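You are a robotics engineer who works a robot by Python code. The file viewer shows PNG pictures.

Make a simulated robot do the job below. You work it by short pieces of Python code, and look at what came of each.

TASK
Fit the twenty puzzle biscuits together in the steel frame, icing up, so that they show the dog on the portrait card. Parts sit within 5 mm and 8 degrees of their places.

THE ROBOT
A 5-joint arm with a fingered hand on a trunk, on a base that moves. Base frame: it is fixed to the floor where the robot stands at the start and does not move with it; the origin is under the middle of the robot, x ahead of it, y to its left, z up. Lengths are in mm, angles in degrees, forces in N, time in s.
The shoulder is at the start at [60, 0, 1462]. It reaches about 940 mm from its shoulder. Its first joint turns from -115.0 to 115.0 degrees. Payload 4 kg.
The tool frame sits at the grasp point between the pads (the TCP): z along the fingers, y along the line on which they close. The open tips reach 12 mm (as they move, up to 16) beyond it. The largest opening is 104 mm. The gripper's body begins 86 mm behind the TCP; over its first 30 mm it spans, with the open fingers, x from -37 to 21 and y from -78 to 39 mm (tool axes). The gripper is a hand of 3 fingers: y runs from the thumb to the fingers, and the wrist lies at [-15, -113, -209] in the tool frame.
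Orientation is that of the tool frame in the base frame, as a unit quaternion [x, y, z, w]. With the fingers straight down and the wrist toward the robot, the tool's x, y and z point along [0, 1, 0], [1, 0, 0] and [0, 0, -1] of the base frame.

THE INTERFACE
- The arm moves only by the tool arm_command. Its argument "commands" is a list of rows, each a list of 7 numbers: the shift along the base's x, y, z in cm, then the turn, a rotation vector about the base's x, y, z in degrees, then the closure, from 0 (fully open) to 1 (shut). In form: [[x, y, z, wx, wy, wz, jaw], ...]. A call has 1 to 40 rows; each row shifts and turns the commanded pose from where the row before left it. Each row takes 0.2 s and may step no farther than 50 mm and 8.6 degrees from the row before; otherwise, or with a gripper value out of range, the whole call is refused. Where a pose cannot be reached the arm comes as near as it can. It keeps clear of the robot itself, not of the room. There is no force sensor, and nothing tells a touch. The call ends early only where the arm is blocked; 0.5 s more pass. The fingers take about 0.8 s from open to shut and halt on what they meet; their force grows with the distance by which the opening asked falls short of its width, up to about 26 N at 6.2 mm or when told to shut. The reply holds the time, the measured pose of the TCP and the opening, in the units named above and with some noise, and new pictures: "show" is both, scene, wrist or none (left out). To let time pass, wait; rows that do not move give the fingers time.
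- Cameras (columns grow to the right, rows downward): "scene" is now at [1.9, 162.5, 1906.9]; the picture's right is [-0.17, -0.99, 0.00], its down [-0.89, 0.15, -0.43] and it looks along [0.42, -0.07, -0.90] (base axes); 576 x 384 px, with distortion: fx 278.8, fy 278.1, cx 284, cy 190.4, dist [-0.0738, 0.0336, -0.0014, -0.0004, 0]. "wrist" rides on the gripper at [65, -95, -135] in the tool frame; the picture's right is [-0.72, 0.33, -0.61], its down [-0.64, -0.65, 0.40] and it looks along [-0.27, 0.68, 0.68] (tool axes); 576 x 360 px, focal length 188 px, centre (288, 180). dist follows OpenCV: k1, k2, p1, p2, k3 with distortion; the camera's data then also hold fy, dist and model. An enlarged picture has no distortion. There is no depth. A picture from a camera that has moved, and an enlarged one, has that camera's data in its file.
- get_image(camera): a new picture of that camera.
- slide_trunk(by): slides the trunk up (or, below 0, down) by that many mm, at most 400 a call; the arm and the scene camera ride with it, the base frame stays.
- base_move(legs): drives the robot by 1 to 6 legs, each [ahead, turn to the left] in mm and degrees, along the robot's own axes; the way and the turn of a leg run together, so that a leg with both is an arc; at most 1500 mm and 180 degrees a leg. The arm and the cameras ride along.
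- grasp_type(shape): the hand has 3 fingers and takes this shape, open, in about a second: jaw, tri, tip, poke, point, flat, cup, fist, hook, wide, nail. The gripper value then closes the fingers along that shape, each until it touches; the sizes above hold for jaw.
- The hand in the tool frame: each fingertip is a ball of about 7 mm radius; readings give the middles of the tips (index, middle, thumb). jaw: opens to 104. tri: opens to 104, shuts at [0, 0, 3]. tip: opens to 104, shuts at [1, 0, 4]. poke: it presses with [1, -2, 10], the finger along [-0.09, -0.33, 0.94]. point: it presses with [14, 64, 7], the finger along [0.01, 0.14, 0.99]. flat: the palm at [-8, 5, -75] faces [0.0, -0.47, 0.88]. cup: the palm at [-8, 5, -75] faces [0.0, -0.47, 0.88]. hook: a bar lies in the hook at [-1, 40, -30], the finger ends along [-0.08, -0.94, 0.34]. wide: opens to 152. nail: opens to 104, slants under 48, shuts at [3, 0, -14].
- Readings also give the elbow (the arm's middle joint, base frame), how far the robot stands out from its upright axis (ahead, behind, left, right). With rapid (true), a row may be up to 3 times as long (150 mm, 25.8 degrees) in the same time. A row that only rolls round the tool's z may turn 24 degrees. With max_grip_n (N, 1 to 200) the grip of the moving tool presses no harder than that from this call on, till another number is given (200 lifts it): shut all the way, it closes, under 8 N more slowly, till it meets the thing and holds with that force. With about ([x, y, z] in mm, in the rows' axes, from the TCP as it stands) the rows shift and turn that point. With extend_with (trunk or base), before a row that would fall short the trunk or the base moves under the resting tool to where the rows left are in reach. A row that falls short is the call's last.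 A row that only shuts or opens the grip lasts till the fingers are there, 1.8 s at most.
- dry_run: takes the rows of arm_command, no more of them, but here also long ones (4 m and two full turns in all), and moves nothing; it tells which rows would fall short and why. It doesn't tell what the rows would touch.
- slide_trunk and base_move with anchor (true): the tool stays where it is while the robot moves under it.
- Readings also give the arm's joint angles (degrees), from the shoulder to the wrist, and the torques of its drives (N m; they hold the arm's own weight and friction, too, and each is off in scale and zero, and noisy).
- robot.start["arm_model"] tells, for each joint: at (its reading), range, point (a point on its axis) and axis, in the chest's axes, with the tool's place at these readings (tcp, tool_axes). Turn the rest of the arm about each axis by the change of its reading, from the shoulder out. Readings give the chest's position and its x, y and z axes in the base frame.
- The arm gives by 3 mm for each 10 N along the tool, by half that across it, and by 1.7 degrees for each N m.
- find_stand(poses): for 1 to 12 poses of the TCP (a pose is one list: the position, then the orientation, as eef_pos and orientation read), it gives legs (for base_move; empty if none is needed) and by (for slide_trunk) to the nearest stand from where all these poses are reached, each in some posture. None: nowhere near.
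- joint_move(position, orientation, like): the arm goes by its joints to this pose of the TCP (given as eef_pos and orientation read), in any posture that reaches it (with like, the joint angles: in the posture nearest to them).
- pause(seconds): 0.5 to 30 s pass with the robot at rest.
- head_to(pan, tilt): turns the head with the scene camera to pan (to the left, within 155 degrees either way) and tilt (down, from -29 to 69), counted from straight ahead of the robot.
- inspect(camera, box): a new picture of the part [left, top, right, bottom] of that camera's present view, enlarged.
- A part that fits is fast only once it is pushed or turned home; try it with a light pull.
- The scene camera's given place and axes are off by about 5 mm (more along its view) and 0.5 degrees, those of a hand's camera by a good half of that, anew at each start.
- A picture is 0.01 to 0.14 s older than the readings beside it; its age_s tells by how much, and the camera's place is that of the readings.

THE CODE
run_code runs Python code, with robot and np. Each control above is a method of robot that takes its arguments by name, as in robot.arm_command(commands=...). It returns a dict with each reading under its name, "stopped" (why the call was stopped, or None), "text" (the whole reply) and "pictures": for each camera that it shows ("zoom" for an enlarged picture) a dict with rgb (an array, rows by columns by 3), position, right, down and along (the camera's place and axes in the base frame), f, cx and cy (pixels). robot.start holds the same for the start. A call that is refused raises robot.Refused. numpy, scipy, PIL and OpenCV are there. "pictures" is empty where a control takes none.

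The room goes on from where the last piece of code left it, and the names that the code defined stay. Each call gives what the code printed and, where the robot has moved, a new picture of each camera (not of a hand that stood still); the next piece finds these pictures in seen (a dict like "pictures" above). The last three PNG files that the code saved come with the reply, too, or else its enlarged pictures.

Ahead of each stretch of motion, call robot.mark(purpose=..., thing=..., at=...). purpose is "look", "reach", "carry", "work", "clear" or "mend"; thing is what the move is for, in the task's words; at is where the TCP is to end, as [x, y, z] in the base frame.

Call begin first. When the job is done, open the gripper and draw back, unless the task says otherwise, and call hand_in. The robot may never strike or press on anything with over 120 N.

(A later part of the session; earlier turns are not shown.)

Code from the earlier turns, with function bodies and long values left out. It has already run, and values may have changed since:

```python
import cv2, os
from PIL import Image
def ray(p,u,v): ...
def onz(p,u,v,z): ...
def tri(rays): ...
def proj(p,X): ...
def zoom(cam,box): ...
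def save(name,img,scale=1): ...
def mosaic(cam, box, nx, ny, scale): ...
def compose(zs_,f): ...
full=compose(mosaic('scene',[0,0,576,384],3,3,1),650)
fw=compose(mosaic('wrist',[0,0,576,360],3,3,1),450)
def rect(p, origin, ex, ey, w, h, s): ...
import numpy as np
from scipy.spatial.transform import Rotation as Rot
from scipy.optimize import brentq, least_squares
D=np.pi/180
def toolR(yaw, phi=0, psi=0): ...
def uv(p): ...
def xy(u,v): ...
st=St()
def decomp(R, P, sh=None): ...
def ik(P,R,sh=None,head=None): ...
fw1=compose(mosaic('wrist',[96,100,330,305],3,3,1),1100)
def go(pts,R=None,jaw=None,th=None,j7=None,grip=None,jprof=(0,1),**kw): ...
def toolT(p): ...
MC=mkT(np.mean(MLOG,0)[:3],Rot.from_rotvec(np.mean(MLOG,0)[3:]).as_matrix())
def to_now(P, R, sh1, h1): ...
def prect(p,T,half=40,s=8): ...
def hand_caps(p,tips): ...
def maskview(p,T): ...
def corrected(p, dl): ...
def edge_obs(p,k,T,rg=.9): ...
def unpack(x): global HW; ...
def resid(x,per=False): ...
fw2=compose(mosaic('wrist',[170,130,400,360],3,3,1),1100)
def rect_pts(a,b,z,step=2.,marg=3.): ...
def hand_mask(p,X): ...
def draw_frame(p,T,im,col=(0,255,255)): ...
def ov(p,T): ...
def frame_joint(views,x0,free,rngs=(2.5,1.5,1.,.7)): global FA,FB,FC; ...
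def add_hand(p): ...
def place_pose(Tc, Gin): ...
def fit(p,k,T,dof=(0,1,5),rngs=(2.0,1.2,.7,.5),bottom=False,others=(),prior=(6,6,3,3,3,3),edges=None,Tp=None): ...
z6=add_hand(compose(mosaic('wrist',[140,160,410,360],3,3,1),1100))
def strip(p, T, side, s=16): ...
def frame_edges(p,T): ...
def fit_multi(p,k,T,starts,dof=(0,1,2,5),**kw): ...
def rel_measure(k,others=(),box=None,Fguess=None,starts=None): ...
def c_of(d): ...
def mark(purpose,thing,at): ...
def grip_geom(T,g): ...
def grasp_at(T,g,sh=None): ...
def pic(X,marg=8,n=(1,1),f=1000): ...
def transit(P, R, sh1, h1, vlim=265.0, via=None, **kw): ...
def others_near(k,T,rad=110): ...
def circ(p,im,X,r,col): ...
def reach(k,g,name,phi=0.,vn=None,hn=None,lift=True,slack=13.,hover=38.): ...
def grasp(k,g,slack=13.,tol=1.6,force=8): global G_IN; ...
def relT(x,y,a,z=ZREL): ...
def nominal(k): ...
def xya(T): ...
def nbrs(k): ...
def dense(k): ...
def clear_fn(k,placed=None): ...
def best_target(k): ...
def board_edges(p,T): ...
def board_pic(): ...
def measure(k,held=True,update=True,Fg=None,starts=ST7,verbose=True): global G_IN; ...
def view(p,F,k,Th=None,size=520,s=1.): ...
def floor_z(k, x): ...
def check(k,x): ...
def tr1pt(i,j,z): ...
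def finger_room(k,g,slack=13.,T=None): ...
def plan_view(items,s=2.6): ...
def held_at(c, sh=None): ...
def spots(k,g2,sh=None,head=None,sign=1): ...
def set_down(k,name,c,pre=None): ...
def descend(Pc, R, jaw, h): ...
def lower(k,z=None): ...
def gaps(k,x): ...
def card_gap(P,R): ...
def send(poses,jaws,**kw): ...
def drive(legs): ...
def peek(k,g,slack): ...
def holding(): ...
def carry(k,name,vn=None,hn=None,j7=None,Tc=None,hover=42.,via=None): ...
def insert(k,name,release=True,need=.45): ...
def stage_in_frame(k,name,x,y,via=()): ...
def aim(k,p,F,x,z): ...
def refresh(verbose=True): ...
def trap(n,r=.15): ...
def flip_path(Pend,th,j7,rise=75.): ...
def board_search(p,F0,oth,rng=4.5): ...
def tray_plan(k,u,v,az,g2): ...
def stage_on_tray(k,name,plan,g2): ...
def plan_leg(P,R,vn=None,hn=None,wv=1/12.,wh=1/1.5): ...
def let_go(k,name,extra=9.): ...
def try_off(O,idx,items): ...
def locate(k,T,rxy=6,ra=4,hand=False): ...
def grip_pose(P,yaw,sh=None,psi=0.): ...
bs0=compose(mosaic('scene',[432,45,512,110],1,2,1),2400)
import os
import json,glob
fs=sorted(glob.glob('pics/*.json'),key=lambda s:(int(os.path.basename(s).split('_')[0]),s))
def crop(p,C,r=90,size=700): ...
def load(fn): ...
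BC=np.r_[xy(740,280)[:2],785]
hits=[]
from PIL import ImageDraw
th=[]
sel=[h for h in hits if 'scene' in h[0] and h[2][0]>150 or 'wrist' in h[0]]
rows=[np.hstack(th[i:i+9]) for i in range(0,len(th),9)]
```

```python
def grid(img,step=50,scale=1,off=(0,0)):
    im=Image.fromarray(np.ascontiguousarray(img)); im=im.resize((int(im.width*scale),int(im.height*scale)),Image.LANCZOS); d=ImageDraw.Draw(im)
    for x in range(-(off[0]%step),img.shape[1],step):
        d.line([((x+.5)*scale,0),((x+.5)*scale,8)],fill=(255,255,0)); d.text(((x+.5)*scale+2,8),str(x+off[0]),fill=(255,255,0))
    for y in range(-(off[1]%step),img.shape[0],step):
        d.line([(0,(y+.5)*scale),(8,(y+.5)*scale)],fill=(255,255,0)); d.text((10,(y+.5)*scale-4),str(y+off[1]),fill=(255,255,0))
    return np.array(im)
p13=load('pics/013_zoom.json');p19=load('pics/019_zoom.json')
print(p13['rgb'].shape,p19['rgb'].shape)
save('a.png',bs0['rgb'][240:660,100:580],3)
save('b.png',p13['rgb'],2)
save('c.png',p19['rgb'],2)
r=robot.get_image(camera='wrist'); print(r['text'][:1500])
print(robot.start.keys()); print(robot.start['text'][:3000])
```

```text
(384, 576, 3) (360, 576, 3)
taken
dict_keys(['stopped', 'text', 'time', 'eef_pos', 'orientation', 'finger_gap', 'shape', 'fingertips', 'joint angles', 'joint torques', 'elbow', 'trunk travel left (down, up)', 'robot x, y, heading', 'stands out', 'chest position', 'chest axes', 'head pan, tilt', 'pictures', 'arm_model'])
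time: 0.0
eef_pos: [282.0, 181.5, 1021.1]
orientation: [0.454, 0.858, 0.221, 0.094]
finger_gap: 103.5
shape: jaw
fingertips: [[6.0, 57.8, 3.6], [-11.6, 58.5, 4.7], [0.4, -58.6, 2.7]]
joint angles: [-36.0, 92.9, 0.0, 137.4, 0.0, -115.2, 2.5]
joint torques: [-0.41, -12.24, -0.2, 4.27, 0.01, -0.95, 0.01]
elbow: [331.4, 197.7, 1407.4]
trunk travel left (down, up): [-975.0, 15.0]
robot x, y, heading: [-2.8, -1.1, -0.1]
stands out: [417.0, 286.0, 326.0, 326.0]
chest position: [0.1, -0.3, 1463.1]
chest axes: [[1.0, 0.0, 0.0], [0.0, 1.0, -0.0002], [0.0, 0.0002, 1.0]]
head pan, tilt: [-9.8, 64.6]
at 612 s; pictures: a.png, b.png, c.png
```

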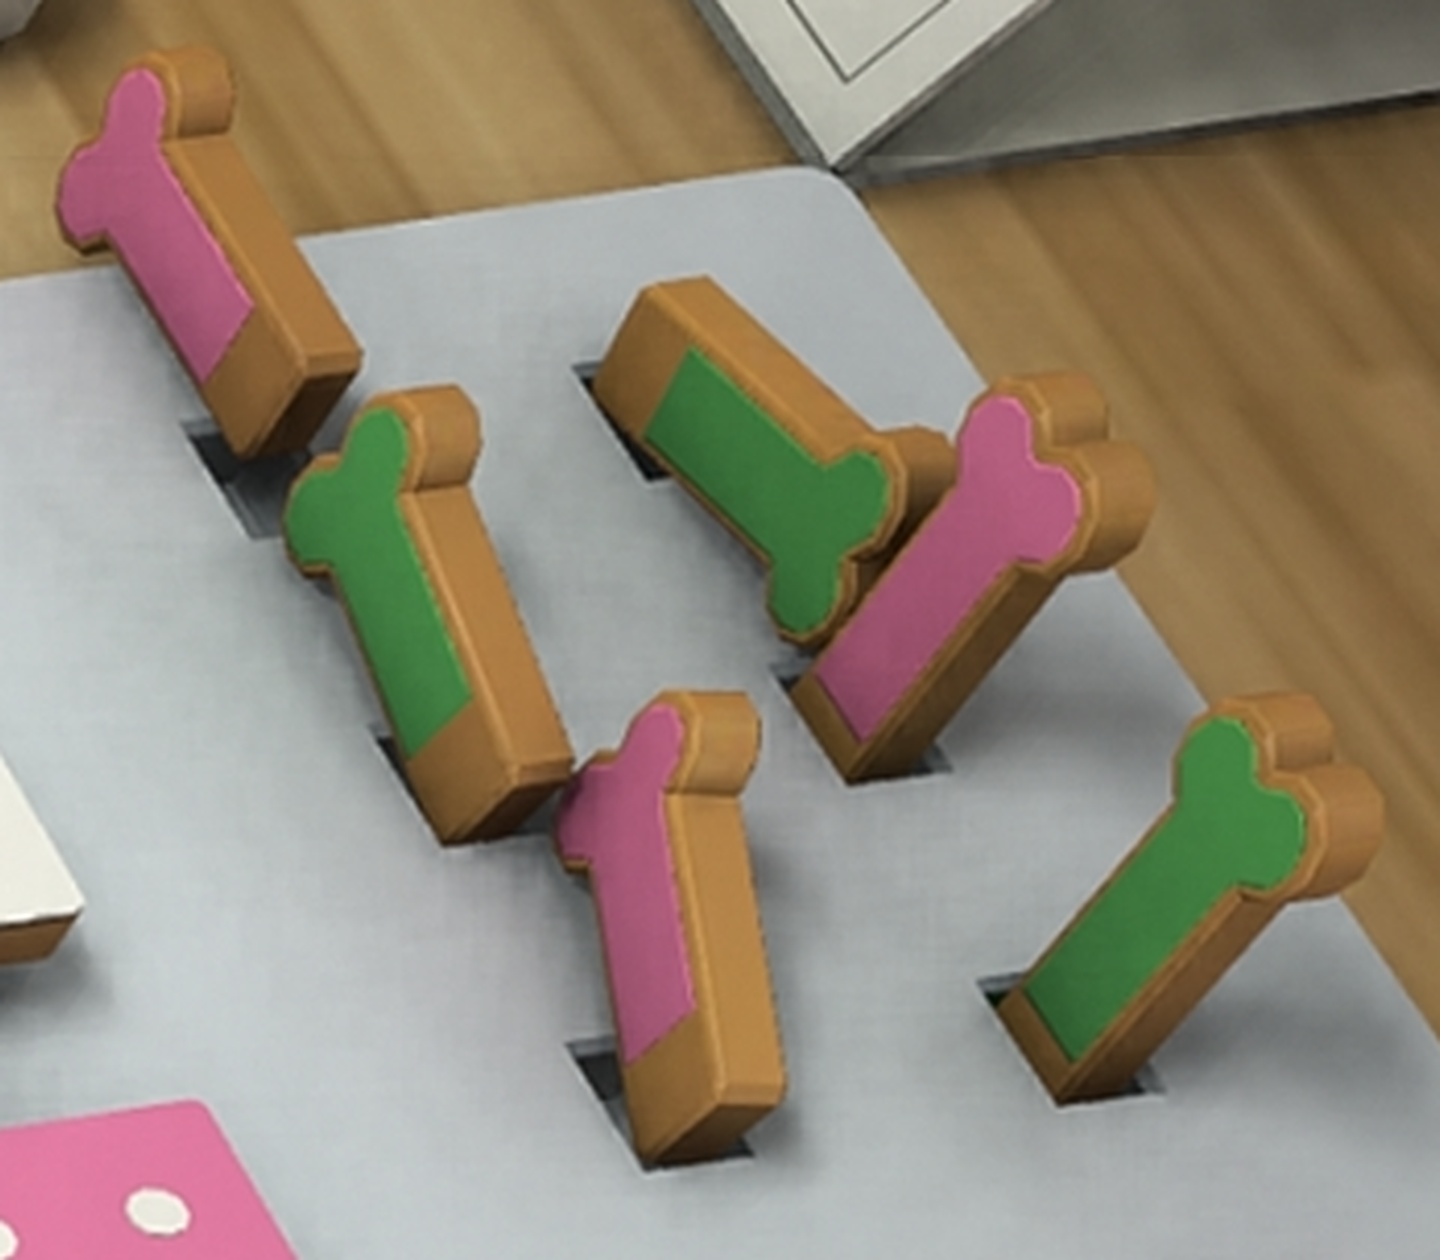

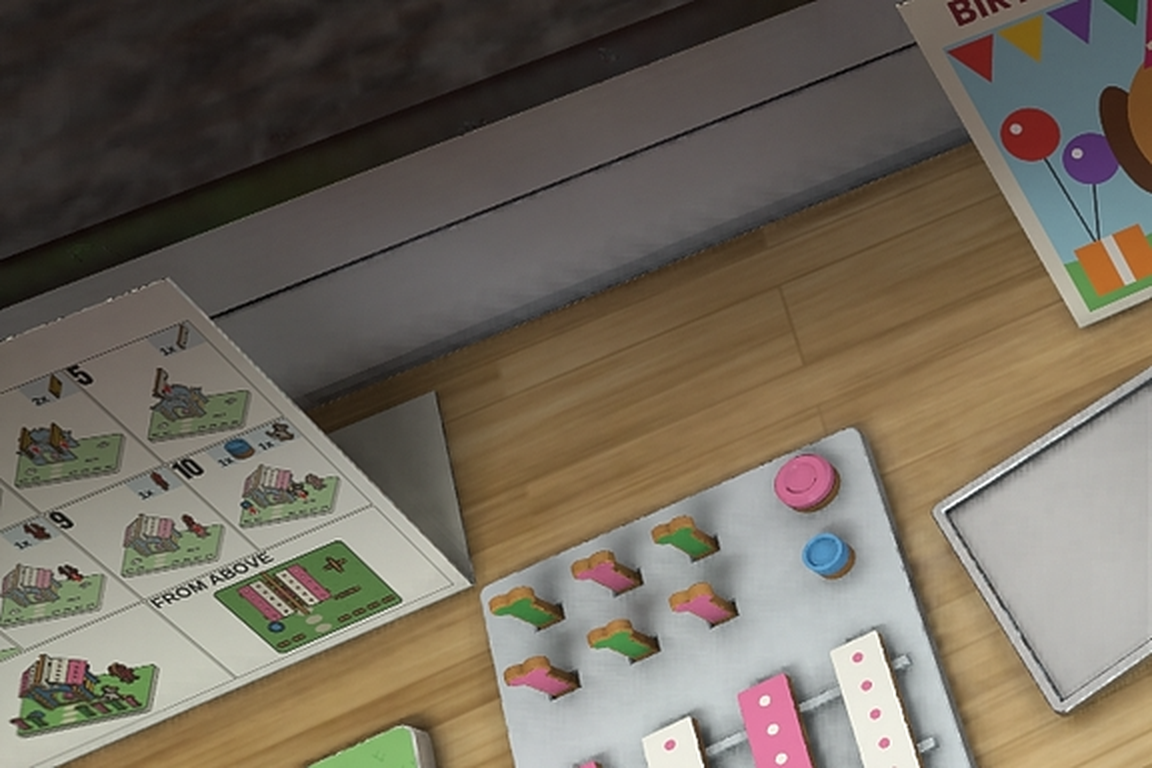

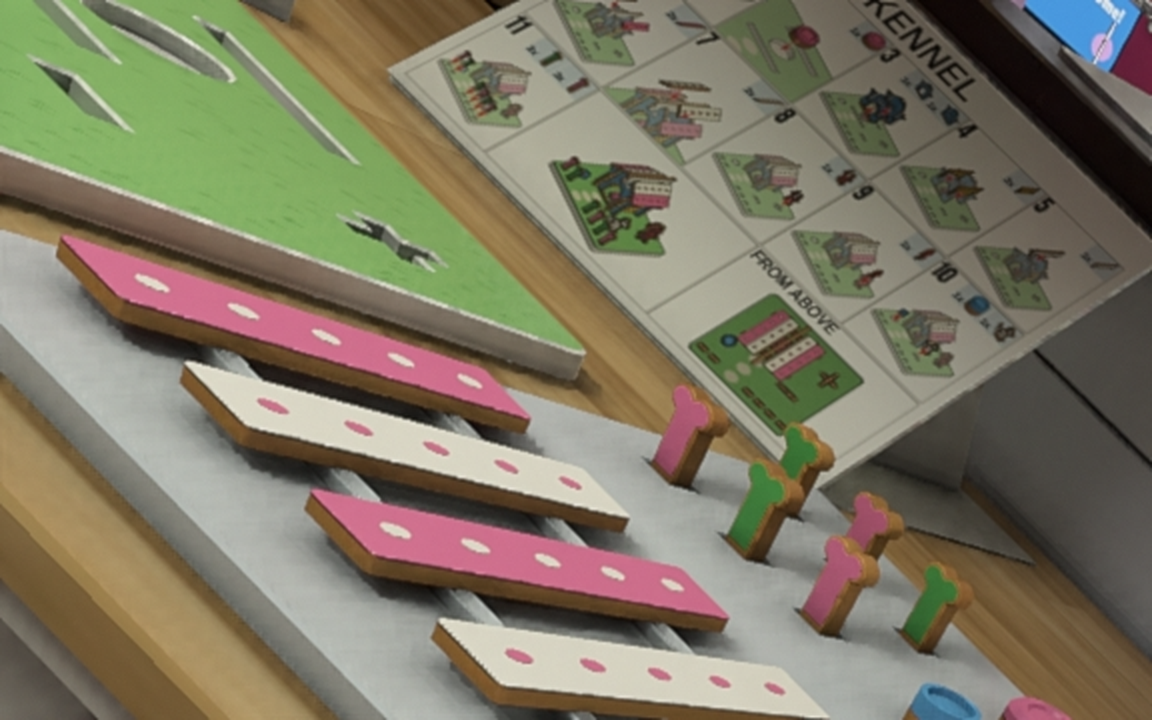

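```python
B=lambda x,y:((x+.5)/3-.5+100,(y+.5)/3-.5+240)
T2=lambda x,y:((x+.5)/2-.5,(y+.5)/2-.5)
def UVZ(X): 
    return np.r_[uv(X),X[2]]
# slot front-right corner seen in bs0 and 013 / 019
pairs={'N1':((250,540),(580,685),(680,487)),'N2':((443,847),(659,650),(750,560)),'N3':((645,1172),(738,613),(826,637)),'F3':((1060,1108),(720,548),(922,654))}
for k,(a,b,c) in pairs.items():
    X,e=tri([ray(bs0,*B(*a)),ray(p13,*T2(*b)),ray(p19,*T2(*c))]); print(k,np.round(UVZ(X),1),np.round(e,1))
    X,e=tri([ray(bs0,*B(*a)),ray(p13,*T2(*b))]); print(k,np.round(UVZ(X),1),np.round(e,1))
sl={'N1':[(180,423),(250,540)],'N2':[(372,738),(443,847)],'N3':[(563,1043),(645,1172),(757,1157)],'F1':[(570,367),(648,482)],'F2':[(768,668),(850,785),(953,770)],'F3':[(975,982),(1060,1108),(1168,1093)]}
for k,v in sl.items(): print(k,[np.round(uv(onz(bs0,*B(*a),766)),1) for a in v])
# card corners
print('card BL',np.round(UVZ(onz(bs0,*B(838,178),750))),np.round(UVZ(onz(p13,*T2(472,582),750))),np.round(UVZ(onz(p19,*T2(820,488),750))))
X,e=tri([ray(p13,*T2(167,280)),ray(p19,*T2(1165,255))]);print('card top',UVZ(X),e)
print('card far',np.round(UVZ(onz(p19,*T2(390,72),750))))
```

```text
N1 [729.2 245.4 773.4] [7.9 4.3 6.2]
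N1 [715.5 226.5 797.8] [2.1 2.1]
N2 [670.6 244.8 773.7] [7.6 4.  5.4]
N2 [658.1 226.4 798.3] [1.7 1.7]
N3 [611.5 246.1 773.1] [8.  3.8 5.3]
N3 [600.4 227.8 797.9] [2.4 2.4]
F3 [611.6 304.6 773.5] [8.2 3.8 5.3]
F3 [600.2 284.6 798.9] [2.4 2.4]
N1 [array([770.4, 257.8]), array([747. , 257.6])]
N2 [array([708.2, 257.8]), array([687.3, 258.4])]
N3 [array([650.7, 258.5]), array([627.2, 258.9]), array([627., 275.])]
F1 [array([771. , 317.9]), array([747.6, 318.4])]
F2 [array([710.8, 318.4]), array([688. , 319.3]), array([688.1, 334.8])]
F3 [array([651., 319.]), array([627.8, 319.5]), array([627.7, 335.2])]
card BL [816. 393. 750.] [797. 376. 750.] [817. 400. 750.]
card top [ 796.22398172  519.65587643 1011.28460163] [np.float64(2.07418351510739), np.float64(2.0741835151074737)]
card far [1223.  385.  750.]
at 612 s; pictures: none, as the robot has not moved
```

```python
EU=np.r_[xy(1,0)[:2]-xy(0,0)[:2],0];EV=np.r_[xy(0,1)[:2]-xy(0,0)[:2],0];EZ=np.array([0,0,1.])
def W3(u,v,z): return np.r_[xy(u,v)[:2],z]
print(EU,EV)
def face(p,v,u0=840,u1=610,z1=840,z0=750,s=7):
    im=rect(p,W3(u0,v,z1),-EU,-EZ,u0-u1,z1-z0,s); im=Image.fromarray(im); d=ImageDraw.Draw(im)
    for u in range(int(u1//10*10+10),int(u0),10):
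        x=(u0-u)*s; d.line([(x,0),(x,10)],fill=(255,255,0)); d.text((x-8,12),str(u),fill=(255,255,0))
    for z in range(int(z0//10*10+10),int(z1),10):
        y=(z1-z)*s; d.line([(0,y),(10,y)],fill=(255,255,0)); d.text((12,y-4),str(z),fill=(255,255,0))
    return np.array(im)
save('a.png',np.vstack([face(bs0,260.5),face(bs0,321)]))
```

```text
[-0.3007058   0.95371695  0.        ] [0.95371695 0.3007058  0.        ]
at 612 s; pictures: a.png
```

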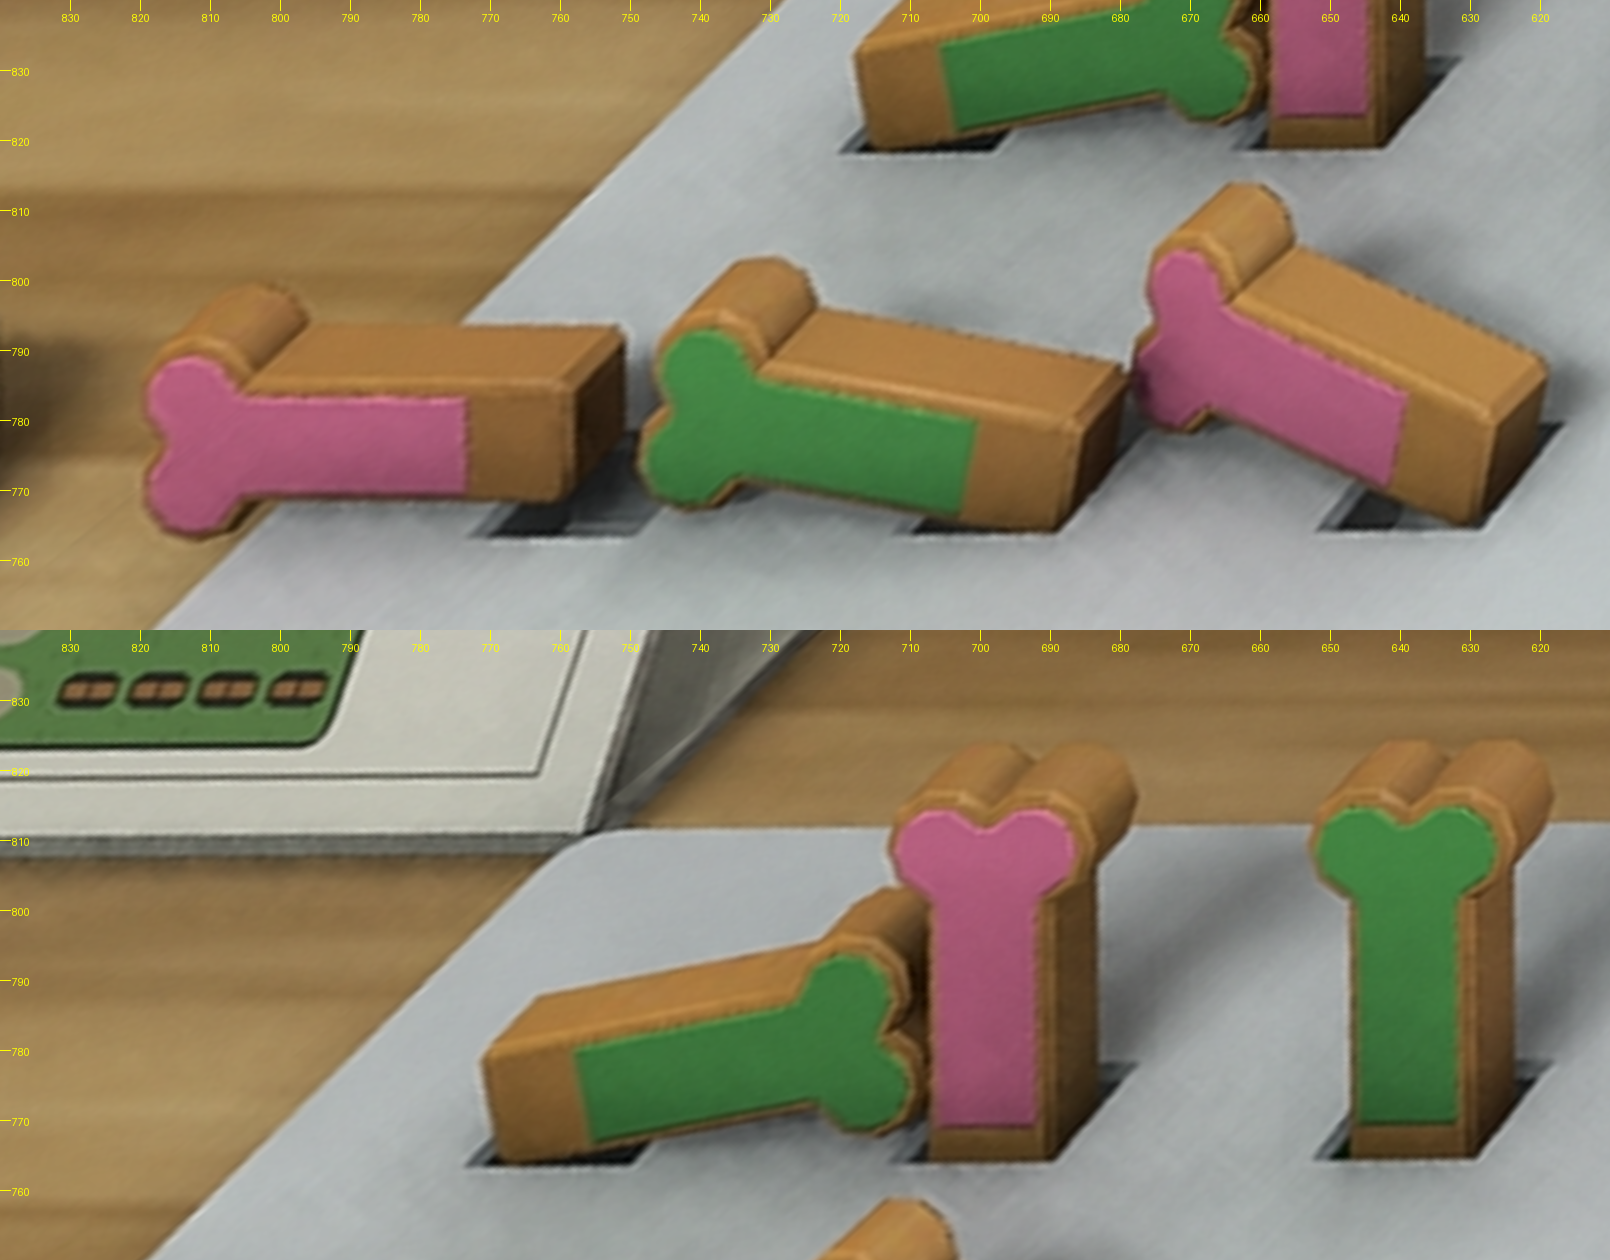

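```python
print(st.tips,st.jaw,st.q,st.sh,st.head,st.ch)
print(MC)
hw=compose(mosaic('wrist',[0,0,576,360],3,3,1),500)
save('a.png',hw['rgb'])
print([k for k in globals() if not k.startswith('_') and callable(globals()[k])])
print(open('printed.txt').read()[-500:])
print(robot.start['arm_model'])
```

```text
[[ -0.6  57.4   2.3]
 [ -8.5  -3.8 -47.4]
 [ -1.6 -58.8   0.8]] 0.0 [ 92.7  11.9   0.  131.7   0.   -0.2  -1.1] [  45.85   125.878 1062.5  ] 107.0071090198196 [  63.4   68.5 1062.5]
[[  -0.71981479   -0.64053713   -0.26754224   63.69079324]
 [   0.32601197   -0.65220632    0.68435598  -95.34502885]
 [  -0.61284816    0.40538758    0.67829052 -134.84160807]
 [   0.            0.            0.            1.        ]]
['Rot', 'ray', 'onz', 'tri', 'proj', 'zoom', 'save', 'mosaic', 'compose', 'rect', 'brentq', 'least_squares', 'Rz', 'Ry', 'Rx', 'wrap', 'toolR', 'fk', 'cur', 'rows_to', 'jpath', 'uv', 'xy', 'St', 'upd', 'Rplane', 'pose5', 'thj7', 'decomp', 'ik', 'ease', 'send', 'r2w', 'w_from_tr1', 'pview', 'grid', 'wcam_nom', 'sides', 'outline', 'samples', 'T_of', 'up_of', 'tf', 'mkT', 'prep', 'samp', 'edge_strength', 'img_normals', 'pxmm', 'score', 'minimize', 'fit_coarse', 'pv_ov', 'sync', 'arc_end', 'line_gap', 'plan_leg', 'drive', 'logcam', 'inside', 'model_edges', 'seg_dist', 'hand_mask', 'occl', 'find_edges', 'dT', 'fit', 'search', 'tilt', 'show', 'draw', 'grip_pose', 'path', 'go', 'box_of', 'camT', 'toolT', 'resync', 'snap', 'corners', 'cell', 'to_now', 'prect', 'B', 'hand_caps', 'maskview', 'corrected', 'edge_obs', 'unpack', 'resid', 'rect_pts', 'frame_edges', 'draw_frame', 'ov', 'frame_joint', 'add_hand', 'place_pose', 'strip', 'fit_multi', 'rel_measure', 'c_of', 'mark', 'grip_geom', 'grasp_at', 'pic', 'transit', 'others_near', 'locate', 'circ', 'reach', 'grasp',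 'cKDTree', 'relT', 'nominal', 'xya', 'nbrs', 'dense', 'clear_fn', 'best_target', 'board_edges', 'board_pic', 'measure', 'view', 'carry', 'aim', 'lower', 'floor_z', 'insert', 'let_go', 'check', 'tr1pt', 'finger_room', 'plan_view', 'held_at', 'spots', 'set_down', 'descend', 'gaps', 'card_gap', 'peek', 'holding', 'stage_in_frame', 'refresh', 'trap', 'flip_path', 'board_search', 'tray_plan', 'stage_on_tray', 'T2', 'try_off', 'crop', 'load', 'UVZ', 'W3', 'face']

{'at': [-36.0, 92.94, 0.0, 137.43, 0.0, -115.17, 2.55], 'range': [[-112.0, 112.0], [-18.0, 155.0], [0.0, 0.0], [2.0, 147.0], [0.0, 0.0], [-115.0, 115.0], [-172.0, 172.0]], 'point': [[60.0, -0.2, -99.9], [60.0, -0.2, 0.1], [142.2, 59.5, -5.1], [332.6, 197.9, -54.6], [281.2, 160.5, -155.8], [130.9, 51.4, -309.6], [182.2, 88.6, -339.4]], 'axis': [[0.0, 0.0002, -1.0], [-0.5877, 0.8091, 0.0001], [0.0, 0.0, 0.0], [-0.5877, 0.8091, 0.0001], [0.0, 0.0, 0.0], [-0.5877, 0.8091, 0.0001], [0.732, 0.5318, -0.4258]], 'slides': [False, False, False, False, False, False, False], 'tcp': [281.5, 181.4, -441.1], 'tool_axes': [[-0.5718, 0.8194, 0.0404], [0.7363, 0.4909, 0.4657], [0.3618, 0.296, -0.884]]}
at 614 s; pictures: a.png
```

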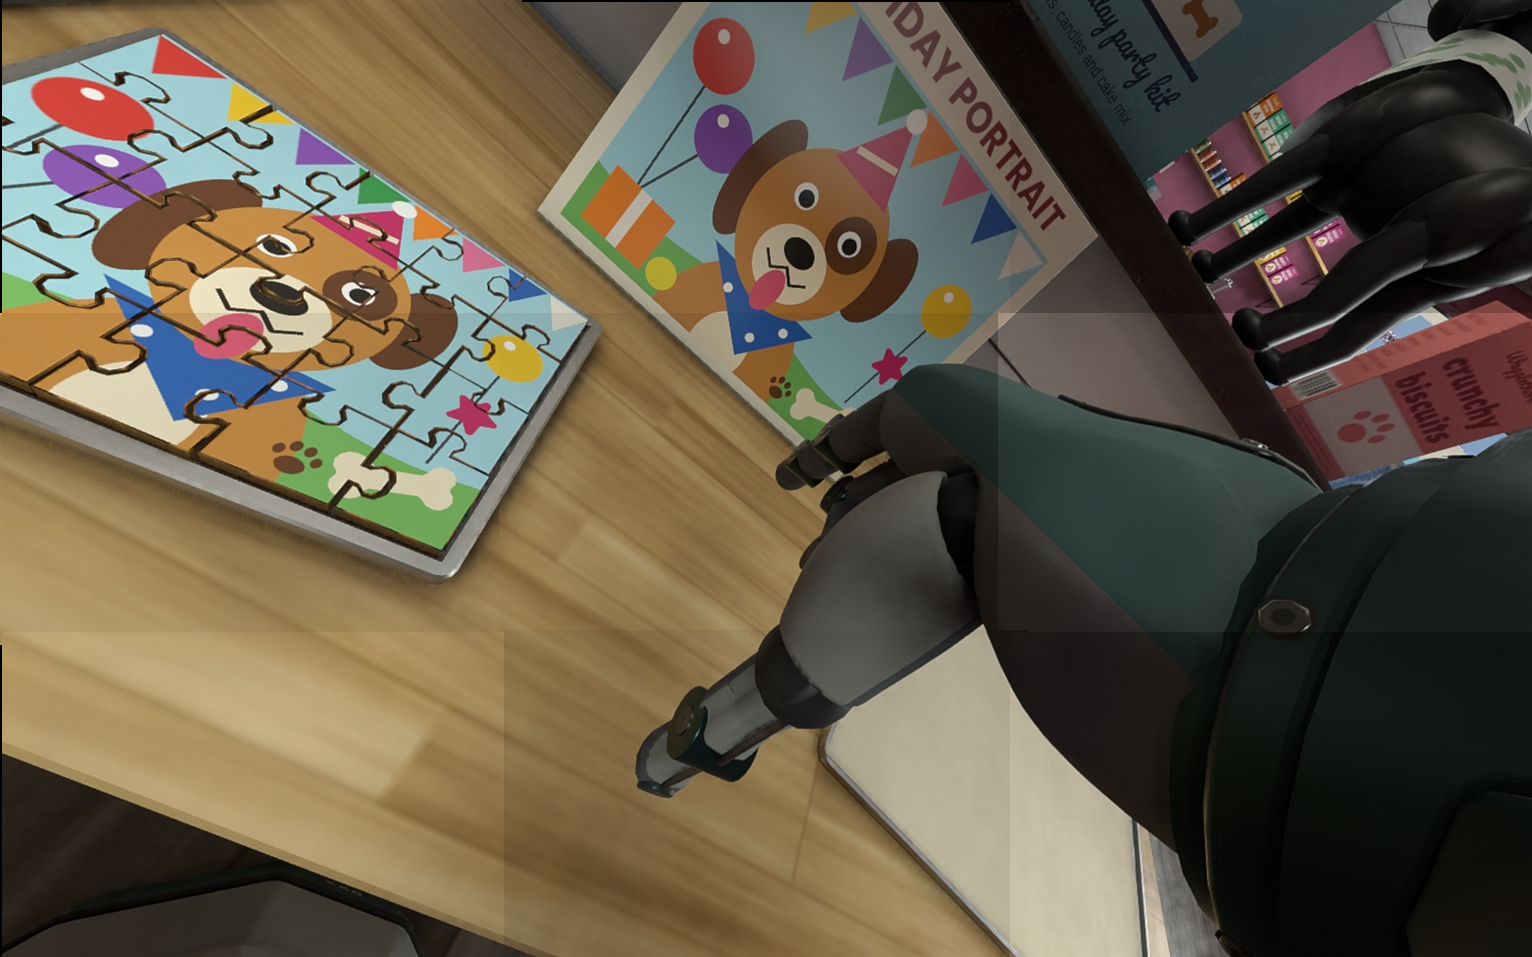

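```python
Tt=toolT(hw);Ti=np.linalg.inv(Tt)
def tray_(p,x,y,X0):
    Ti=np.linalg.inv(toolT(p));o,d=ray(p,x,y);o=Ti[:3,:3]@o+Ti[:3,3];d=Ti[:3,:3]@d
    return o+d*(X0-o[0])/d[0]
for nm,(x,y,X0) in dict(disc=(835,492,-2),low=(822,505,-10),beh=(806,555,-8),idxtip=(790,476,0),idxDIP=(797,467,8),idxPIP=(823,438,8),thIP=(687,717,9),thMCP=(800,680,0),thtip=(660,772,-1)).items(): print(nm,np.round(tray_(hw,x,y,X0),1))
zz=compose([zoom('wrist',[275,140,375,230])],1500)
save('a.png',zz['rgb'])
# scene pictures in which the hand in tip shape is seen
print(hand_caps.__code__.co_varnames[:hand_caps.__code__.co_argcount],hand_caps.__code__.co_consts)
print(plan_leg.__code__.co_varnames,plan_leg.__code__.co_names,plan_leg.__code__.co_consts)
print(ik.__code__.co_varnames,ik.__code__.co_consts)
print(ik(st.p,st.R),decomp(st.R,st.p))
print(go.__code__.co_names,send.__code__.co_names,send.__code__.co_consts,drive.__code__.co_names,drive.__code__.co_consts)
print(toolR(17.5,20,0))
```

```text
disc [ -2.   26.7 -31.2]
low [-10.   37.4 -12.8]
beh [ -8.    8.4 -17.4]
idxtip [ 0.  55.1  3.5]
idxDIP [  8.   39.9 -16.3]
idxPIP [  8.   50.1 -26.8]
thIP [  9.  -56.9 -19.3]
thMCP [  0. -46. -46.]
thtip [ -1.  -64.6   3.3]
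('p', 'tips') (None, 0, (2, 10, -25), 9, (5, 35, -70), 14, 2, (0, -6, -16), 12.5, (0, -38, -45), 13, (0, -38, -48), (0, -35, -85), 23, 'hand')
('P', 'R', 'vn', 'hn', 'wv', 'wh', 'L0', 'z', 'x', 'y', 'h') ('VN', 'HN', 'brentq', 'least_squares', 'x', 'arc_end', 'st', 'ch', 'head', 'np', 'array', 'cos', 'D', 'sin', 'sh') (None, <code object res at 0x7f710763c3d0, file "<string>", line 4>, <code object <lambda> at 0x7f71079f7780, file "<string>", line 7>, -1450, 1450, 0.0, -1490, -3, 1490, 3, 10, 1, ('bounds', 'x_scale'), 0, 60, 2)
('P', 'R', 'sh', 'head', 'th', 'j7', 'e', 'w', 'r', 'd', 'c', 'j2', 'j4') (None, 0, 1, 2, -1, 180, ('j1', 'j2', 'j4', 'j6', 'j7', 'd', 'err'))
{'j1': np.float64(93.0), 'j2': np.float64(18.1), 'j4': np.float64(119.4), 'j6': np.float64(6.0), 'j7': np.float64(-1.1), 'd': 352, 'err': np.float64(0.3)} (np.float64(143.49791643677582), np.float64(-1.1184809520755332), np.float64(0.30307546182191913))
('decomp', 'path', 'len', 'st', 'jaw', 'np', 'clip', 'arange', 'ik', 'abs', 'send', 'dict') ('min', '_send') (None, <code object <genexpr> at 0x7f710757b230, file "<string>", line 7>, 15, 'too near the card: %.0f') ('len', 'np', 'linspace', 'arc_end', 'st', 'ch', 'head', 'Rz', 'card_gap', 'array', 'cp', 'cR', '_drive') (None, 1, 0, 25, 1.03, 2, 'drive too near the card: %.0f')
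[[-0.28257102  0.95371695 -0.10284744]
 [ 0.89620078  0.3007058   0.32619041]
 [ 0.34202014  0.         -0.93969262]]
at 616 s; pictures: a.png
```

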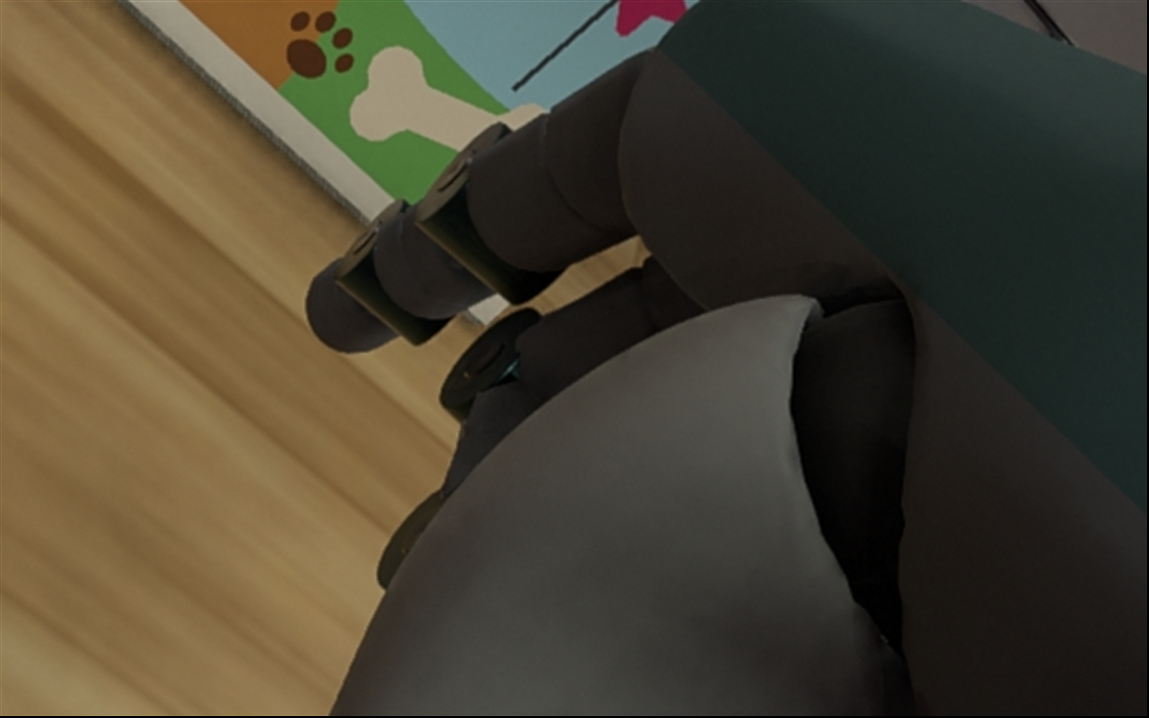

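```python
for k,(a,b,c) in pairs.items(): print(k,np.round(uv(onz(p19,*T2(*c),766)),1),np.round(uv(onz(p13,*T2(*b),766)),1),np.round(uv(onz(bs0,*B(*a),766)),1))
def base_leg(u_sh,v=-346,h=107.0,wv=1/10,wh=1/1.5):
    def end(z):
        L,t=z;hm=(st.head+t/2)*D;k=np.sinc(t*D/2/np.pi)
        c=st.ch[:2]+L*k*np.array([np.cos(hm),np.sin(hm)]);h1=st.head+t
        return c,h1,c+60*np.array([np.cos(h1*D),np.sin(h1*D)])
    def res(z):
        c,h1,s=end(z);return [uv(s)[0]-u_sh,(uv(c)[1]-v)*wv,(h1-h)*wh]
    z=least_squares(res,[u_sh-uv(st.sh)[0],0.]).x;c,h1,s=end(z)
    return [round(float(z[0]),0),round(float(z[1]),1)],np.r_[s,st.sh[2]],h1,uv(c)
print(uv(st.ch),uv(st.sh),uv(st.p))
leg,sh1,h1,c1=base_leg(870);print(leg,uv(sh1),h1,c1)
for ush in (840,860,880):
    leg,sh1,h1,c1=base_leg(ush)
    P=W3(668,262,790);R,ph=grip_pose(P,17.5,sh1);print(ush,ph,ik(P,R,sh1,h1))
# what lies on the table along the hand's way (z>=900 needed)
big=compose(mosaic('scene',[300,0,576,160],3,2,1),900);save('a.png',big['rgb'])
```

```text
N1 [734.2 256.5] [730.  244.9] [747.  257.6]
N2 [675.2 254.8] [671.4 244.9] [687.3 258.4]
N3 [614.1 254.5] [611.3 246.5] [627.2 258.9]
F3 [614.3 313.4] [611.5 305.5] [627.8 319.5]
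[  46.26486344 -337.93599806] [ 106.26462142 -337.41983318] [ 93.25541594 120.93215073]
[764.0, 1.1] [ 870.00006932 -339.2867585 ] 108.10111318084621 [ 810.00337138 -338.6572858 ]
840 -12.593753833397967 {'j1': np.float64(106.7), 'j2': np.float64(53.3), 'j4': np.float64(85.7), 'j6': np.float64(2.2), 'j7': np.float64(-20.4), 'd': 512, 'err': np.float64(0.0)}
860 -13.960170689781593 {'j1': np.float64(108.3), 'j2': np.float64(53.9), 'j4': np.float64(84.6), 'j6': np.float64(2.3), 'j7': np.float64(-22.4), 'd': 516, 'err': np.float64(0.0)}
880 -15.33364177209713 {'j1': np.float64(109.9), 'j2': np.float64(54.6), 'j4': np.float64(83.4), 'j6': np.float64(2.4), 'j7': np.float64(-24.5), 'd': 521, 'err': np.float64(0.0)}
at 619 s; pictures: a.png
```

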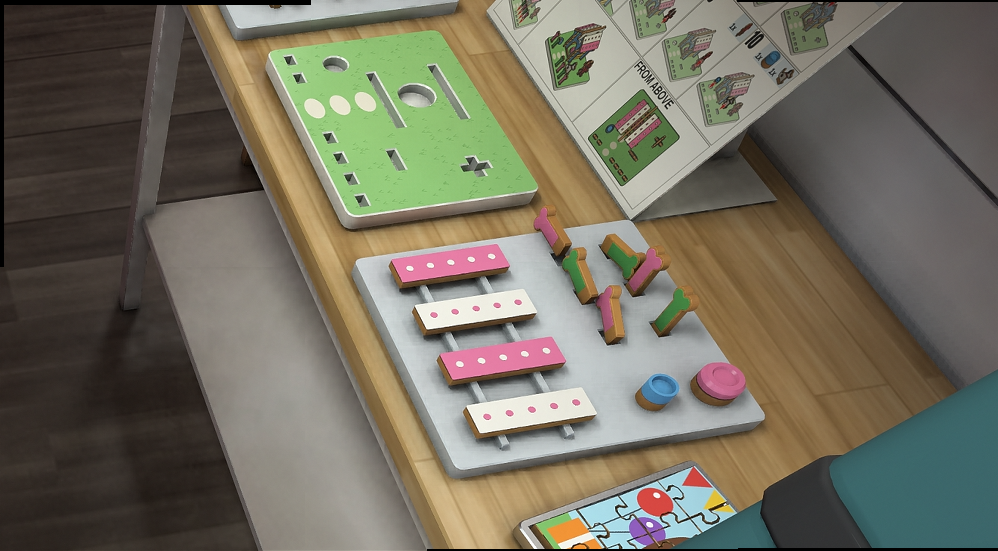

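```python
print('edge',[np.round(uv(onz(big,x,y,750))) for x,y in [(400,480),(300,255),(230,100),(192,15)]])
print('leg foot',[np.round(uv(onz(big,x,y,0))) for x,y in [(120,308),(139,308)]])
for z in (150,200,250): print('shelf',z,[np.round(uv(onz(big,x,y,z))) for x,y in [(146,218),(200,385),(252,545)]])
print('plate',[np.round(uv(onz(big,x,y,766))) for x,y in [(352,258),(632,218),(766,416),(452,472)]])
print('green',[np.round(uv(onz(big,x,y,766))) for x,y in [(345,220),(538,193),(440,30),(266,50)]])
print('planks far ends',[np.round(uv(onz(big,x,y,785))) for x,y in [(498,243),(510,265),(525,290),(537,313),(552,337),(566,361),(582,388),(596,415)]])
print('caps',[np.round(uv(onz(big,x,y,788))) for x,y in [(660,385),(722,378)]])
sc=robot.get_image(camera='scene')['pictures']['scene']
print('wall',[np.round(uv(onz(sc,x/2,y/2,0))) for x,y in [(328,20),(328,300),(330,600)]])
for z in (900,1000,1100): print('toys',z,[np.round(uv(onz(sc,x/2,y/2,z))) for x,y in [(265,350),(228,420),(252,620),(128,160),(250,190)]])
```

```text
edge [array([509., -14.]), array([833., -14.]), array([1118.,  -16.]), array([1304.,  -17.])]
leg foot [array([1522.,   17.]), array([1514.,   59.])]
shelf 150 [array([1618.,   80.]), array([1154.,   72.]), array([789.,  65.])]
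shelf 200 [array([1560.,   59.]), array([1113.,   51.]), array([762.,  45.])]
shelf 250 [array([1503.,   37.]), array([1072.,   29.]), array([735.,  24.])]
plate [array([801.,  32.]), array([804., 377.]), array([508., 377.]), array([500.,  30.])]
green [array([861.,  45.]), array([864., 287.]), array([1186.,  293.]), array([1186.,   49.])]
planks far ends [array([775., 188.]), array([740., 187.]), array([702., 188.]), array([668., 186.]), array([633., 188.]), array([600., 188.]), array([563., 188.]), array([528., 186.])]
caps [array([551., 265.]), array([548., 332.])]
wall [array([ 2728., -1119.]), array([ 1180., -1091.]), array([  246., -1086.])]
toys 900 [array([ 443., -818.]), array([ 353., -858.]), array([ 122., -817.]), array([  828., -1054.]), array([ 726., -858.])]
toys 1000 [array([ 378., -766.]), array([ 303., -799.]), array([ 110., -765.]), array([ 700., -963.]), array([ 614., -799.])]
toys 1100 [array([ 313., -713.]), array([ 253., -740.]), array([  98., -713.]), array([ 572., -872.]), array([ 503., -740.])]
at 621 s; pictures: none, as the robot has not moved
```

```python
leg,sh1,h1,c1=base_leg(860);print(leg)
Ph=W3(662,255,868)
mark('mend','knocked-over bone biscuits of the neighbouring kit',Ph)
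drive([leg])
print(uv(st.sh),st.head,UVZ(st.p))
R,ph=grip_pose(Ph,17.5);print(ph,ik(Ph,R))
assert ik(Ph,R)['j1']<111
r=go([W3(*(0.5*(uv(st.p)+uv(Ph))),905),Ph],R=R,jaw=0.68)
print(UVZ(st.p),st.tips,st.q,r['stopped'] if r else None)
w1=compose(mosaic('wrist',[100,40,360,260],3,3,1),1000)
save('a.png',w1['rgb'])
```

```text
[754.0, 1.1]
drive ([[754.0, 1.1]], 773.6, 0.3, 0.0) base uv [ 820. -332.] head 107.0 
[ 879.86898406 -331.10001432] 107.0071090198196 [868.23964361 126.53365732 913.2       ]
-16.127986169282217 {'j1': np.float64(109.7), 'j2': np.float64(43.8), 'j4': np.float64(87.6), 'j6': np.float64(8.7), 'j7': np.float64(-25.7), 'd': 504, 'err': np.float64(0.0)}
[662.2938485  256.94017356 865.        ] [[  0.2  24.5   4.8]
 [ -8.5  -3.8 -47.4]
 [  1.2 -24.3   2.6]] [109.7  38.1   0.   99.1   0.    3.5 -23.4] None
at 628 s; pictures: scene, wrist, a.png
```

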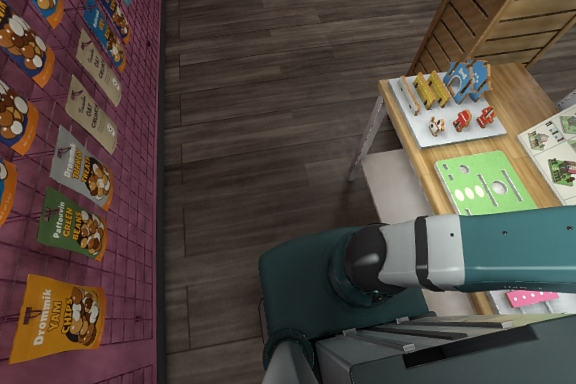

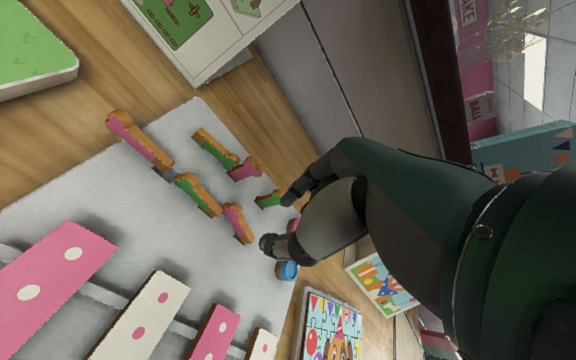

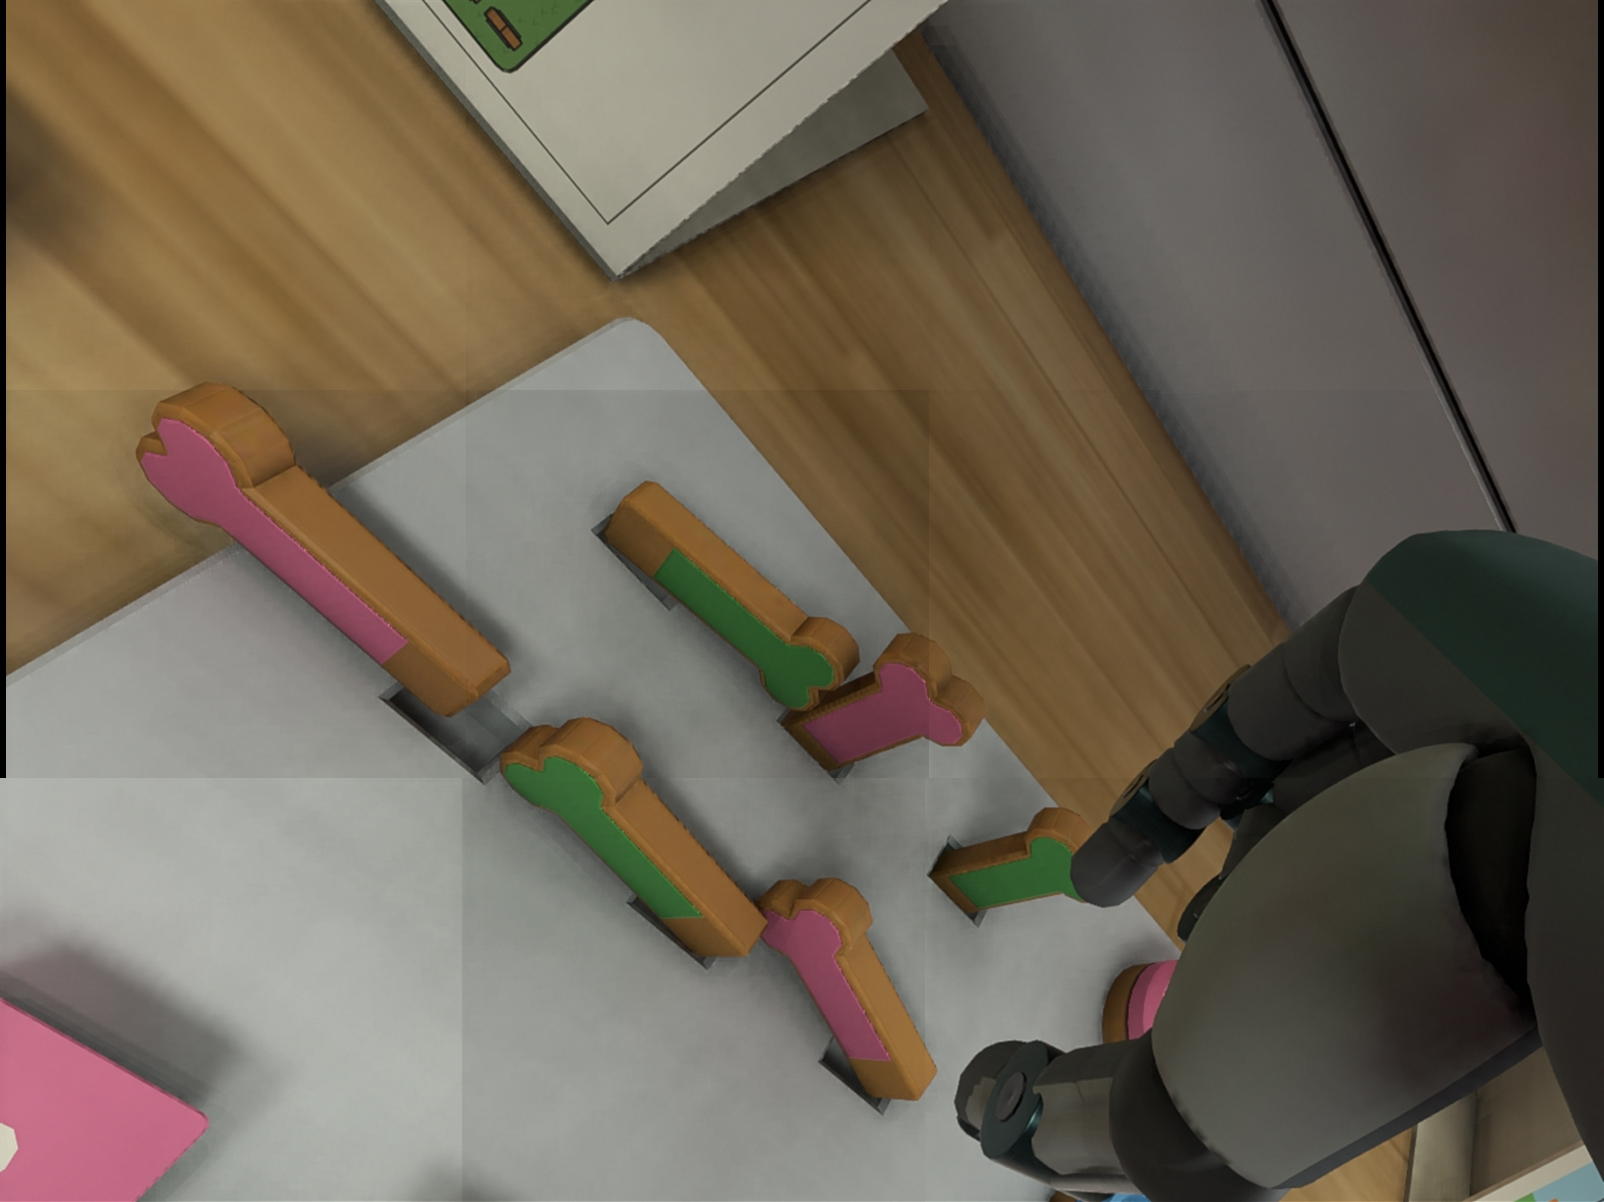

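```python
SL={'N1':(-60,0),'N2':(0,0),'N3':(60,0),'F1':(-60,60),'F2':(0,60),'F3':(60,60)}
def TT(R,t):
    T=np.eye(4);T[:3,:3]=R;T[:3,3]=t;return T
def ap(T,X): return np.atleast_2d(X)@T[:3,:3].T+T[:3,3]
def dd(x): return TT(Rot.from_rotvec(np.array(x[3:6])*D).as_matrix(),x[:3])
RP0=np.stack([-EU,EV,EZ],1)
ow=[('N1',-1,-1,380,699),('N1',1,-1,484,783),('N2',-1,-1,626,902),('N2',1,-1,708,969),('N3',-1,-1,820,1062),('N3',1,-1,883,1114),('F1',-1,-1,591,531),('F1',1,-1,669,611),('F2',-1,-1,778,722),('F2',1,-1,838,782),('F3',-1,-1,927,875),('F3',1,-1,978,926),('F3',-1,1,950,835)]
ob=[]
for k,v in sl.items():
    for (sx,sy),a in zip([(-1,-1),(1,-1),(1,1)],v): ob.append((k,sx,sy,*B(*a)))
PL0=TT(RP0,W3(686,262,766))
def slotres(p,T,o,a,b):
    X=np.array([[SL[k][0]+sx*a,SL[k][1]+sy*b,0] for k,sx,sy,_,_ in o]);return (proj(p,ap(T,X))-np.array([q[3:] for q in o])).ravel()
def res(x): return np.r_[slotres(w1,PL0@dd(x[:6]),ow,*x[12:14]),slotres(bs0,PL0@dd(x[6:12]),ob,*x[12:14])*2,x[3:5]*2,x[9:11]*3,(x[8])*0.1]
s=least_squares(res,np.r_[np.zeros(12),11.7,8]);print(np.round(s.x,2),np.round(s.fun,1))
PLw=PL0@dd(s.x[:6]);PLb=PL0@dd(s.x[6:12]);SA,SB=s.x[12:14]
print(UVZ(PLw[:3,3]))
```

```text
[ -2.14   0.66  -0.8   -0.22  -0.16   0.07 -12.26   3.89   0.32   0.41
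  -0.11   0.43  11.57   7.92] [ 0.2 -0.8 -0.4  0.7  1.6  0.8 -0.9 -0.4 -0.4 -0.4 -0.3 -0.2  0.4  0.5
 -1.  -1.2 -0.9 -0.6  0.7  2.3  0.3 -0.2 -0.2  0.4  0.8 -0.9 -0.   1.8
  1.   0.4 -2.5 -6.6  0.3  1.2  2.3  2.1  0.4  0.9 -1.3 -0.6  1.   0.5
 -1.1 -0.3  0.6 -0.4 -1.6  1.3  0.4  0.5  0.9  0.3 -0.4  0.2 -0.1 -1.1
 -0.4 -0.3  1.2 -0.3  0. ]
[688.14378799 262.66277464 765.19769748]
at 628 s; pictures: none, as the robot has not moved
```

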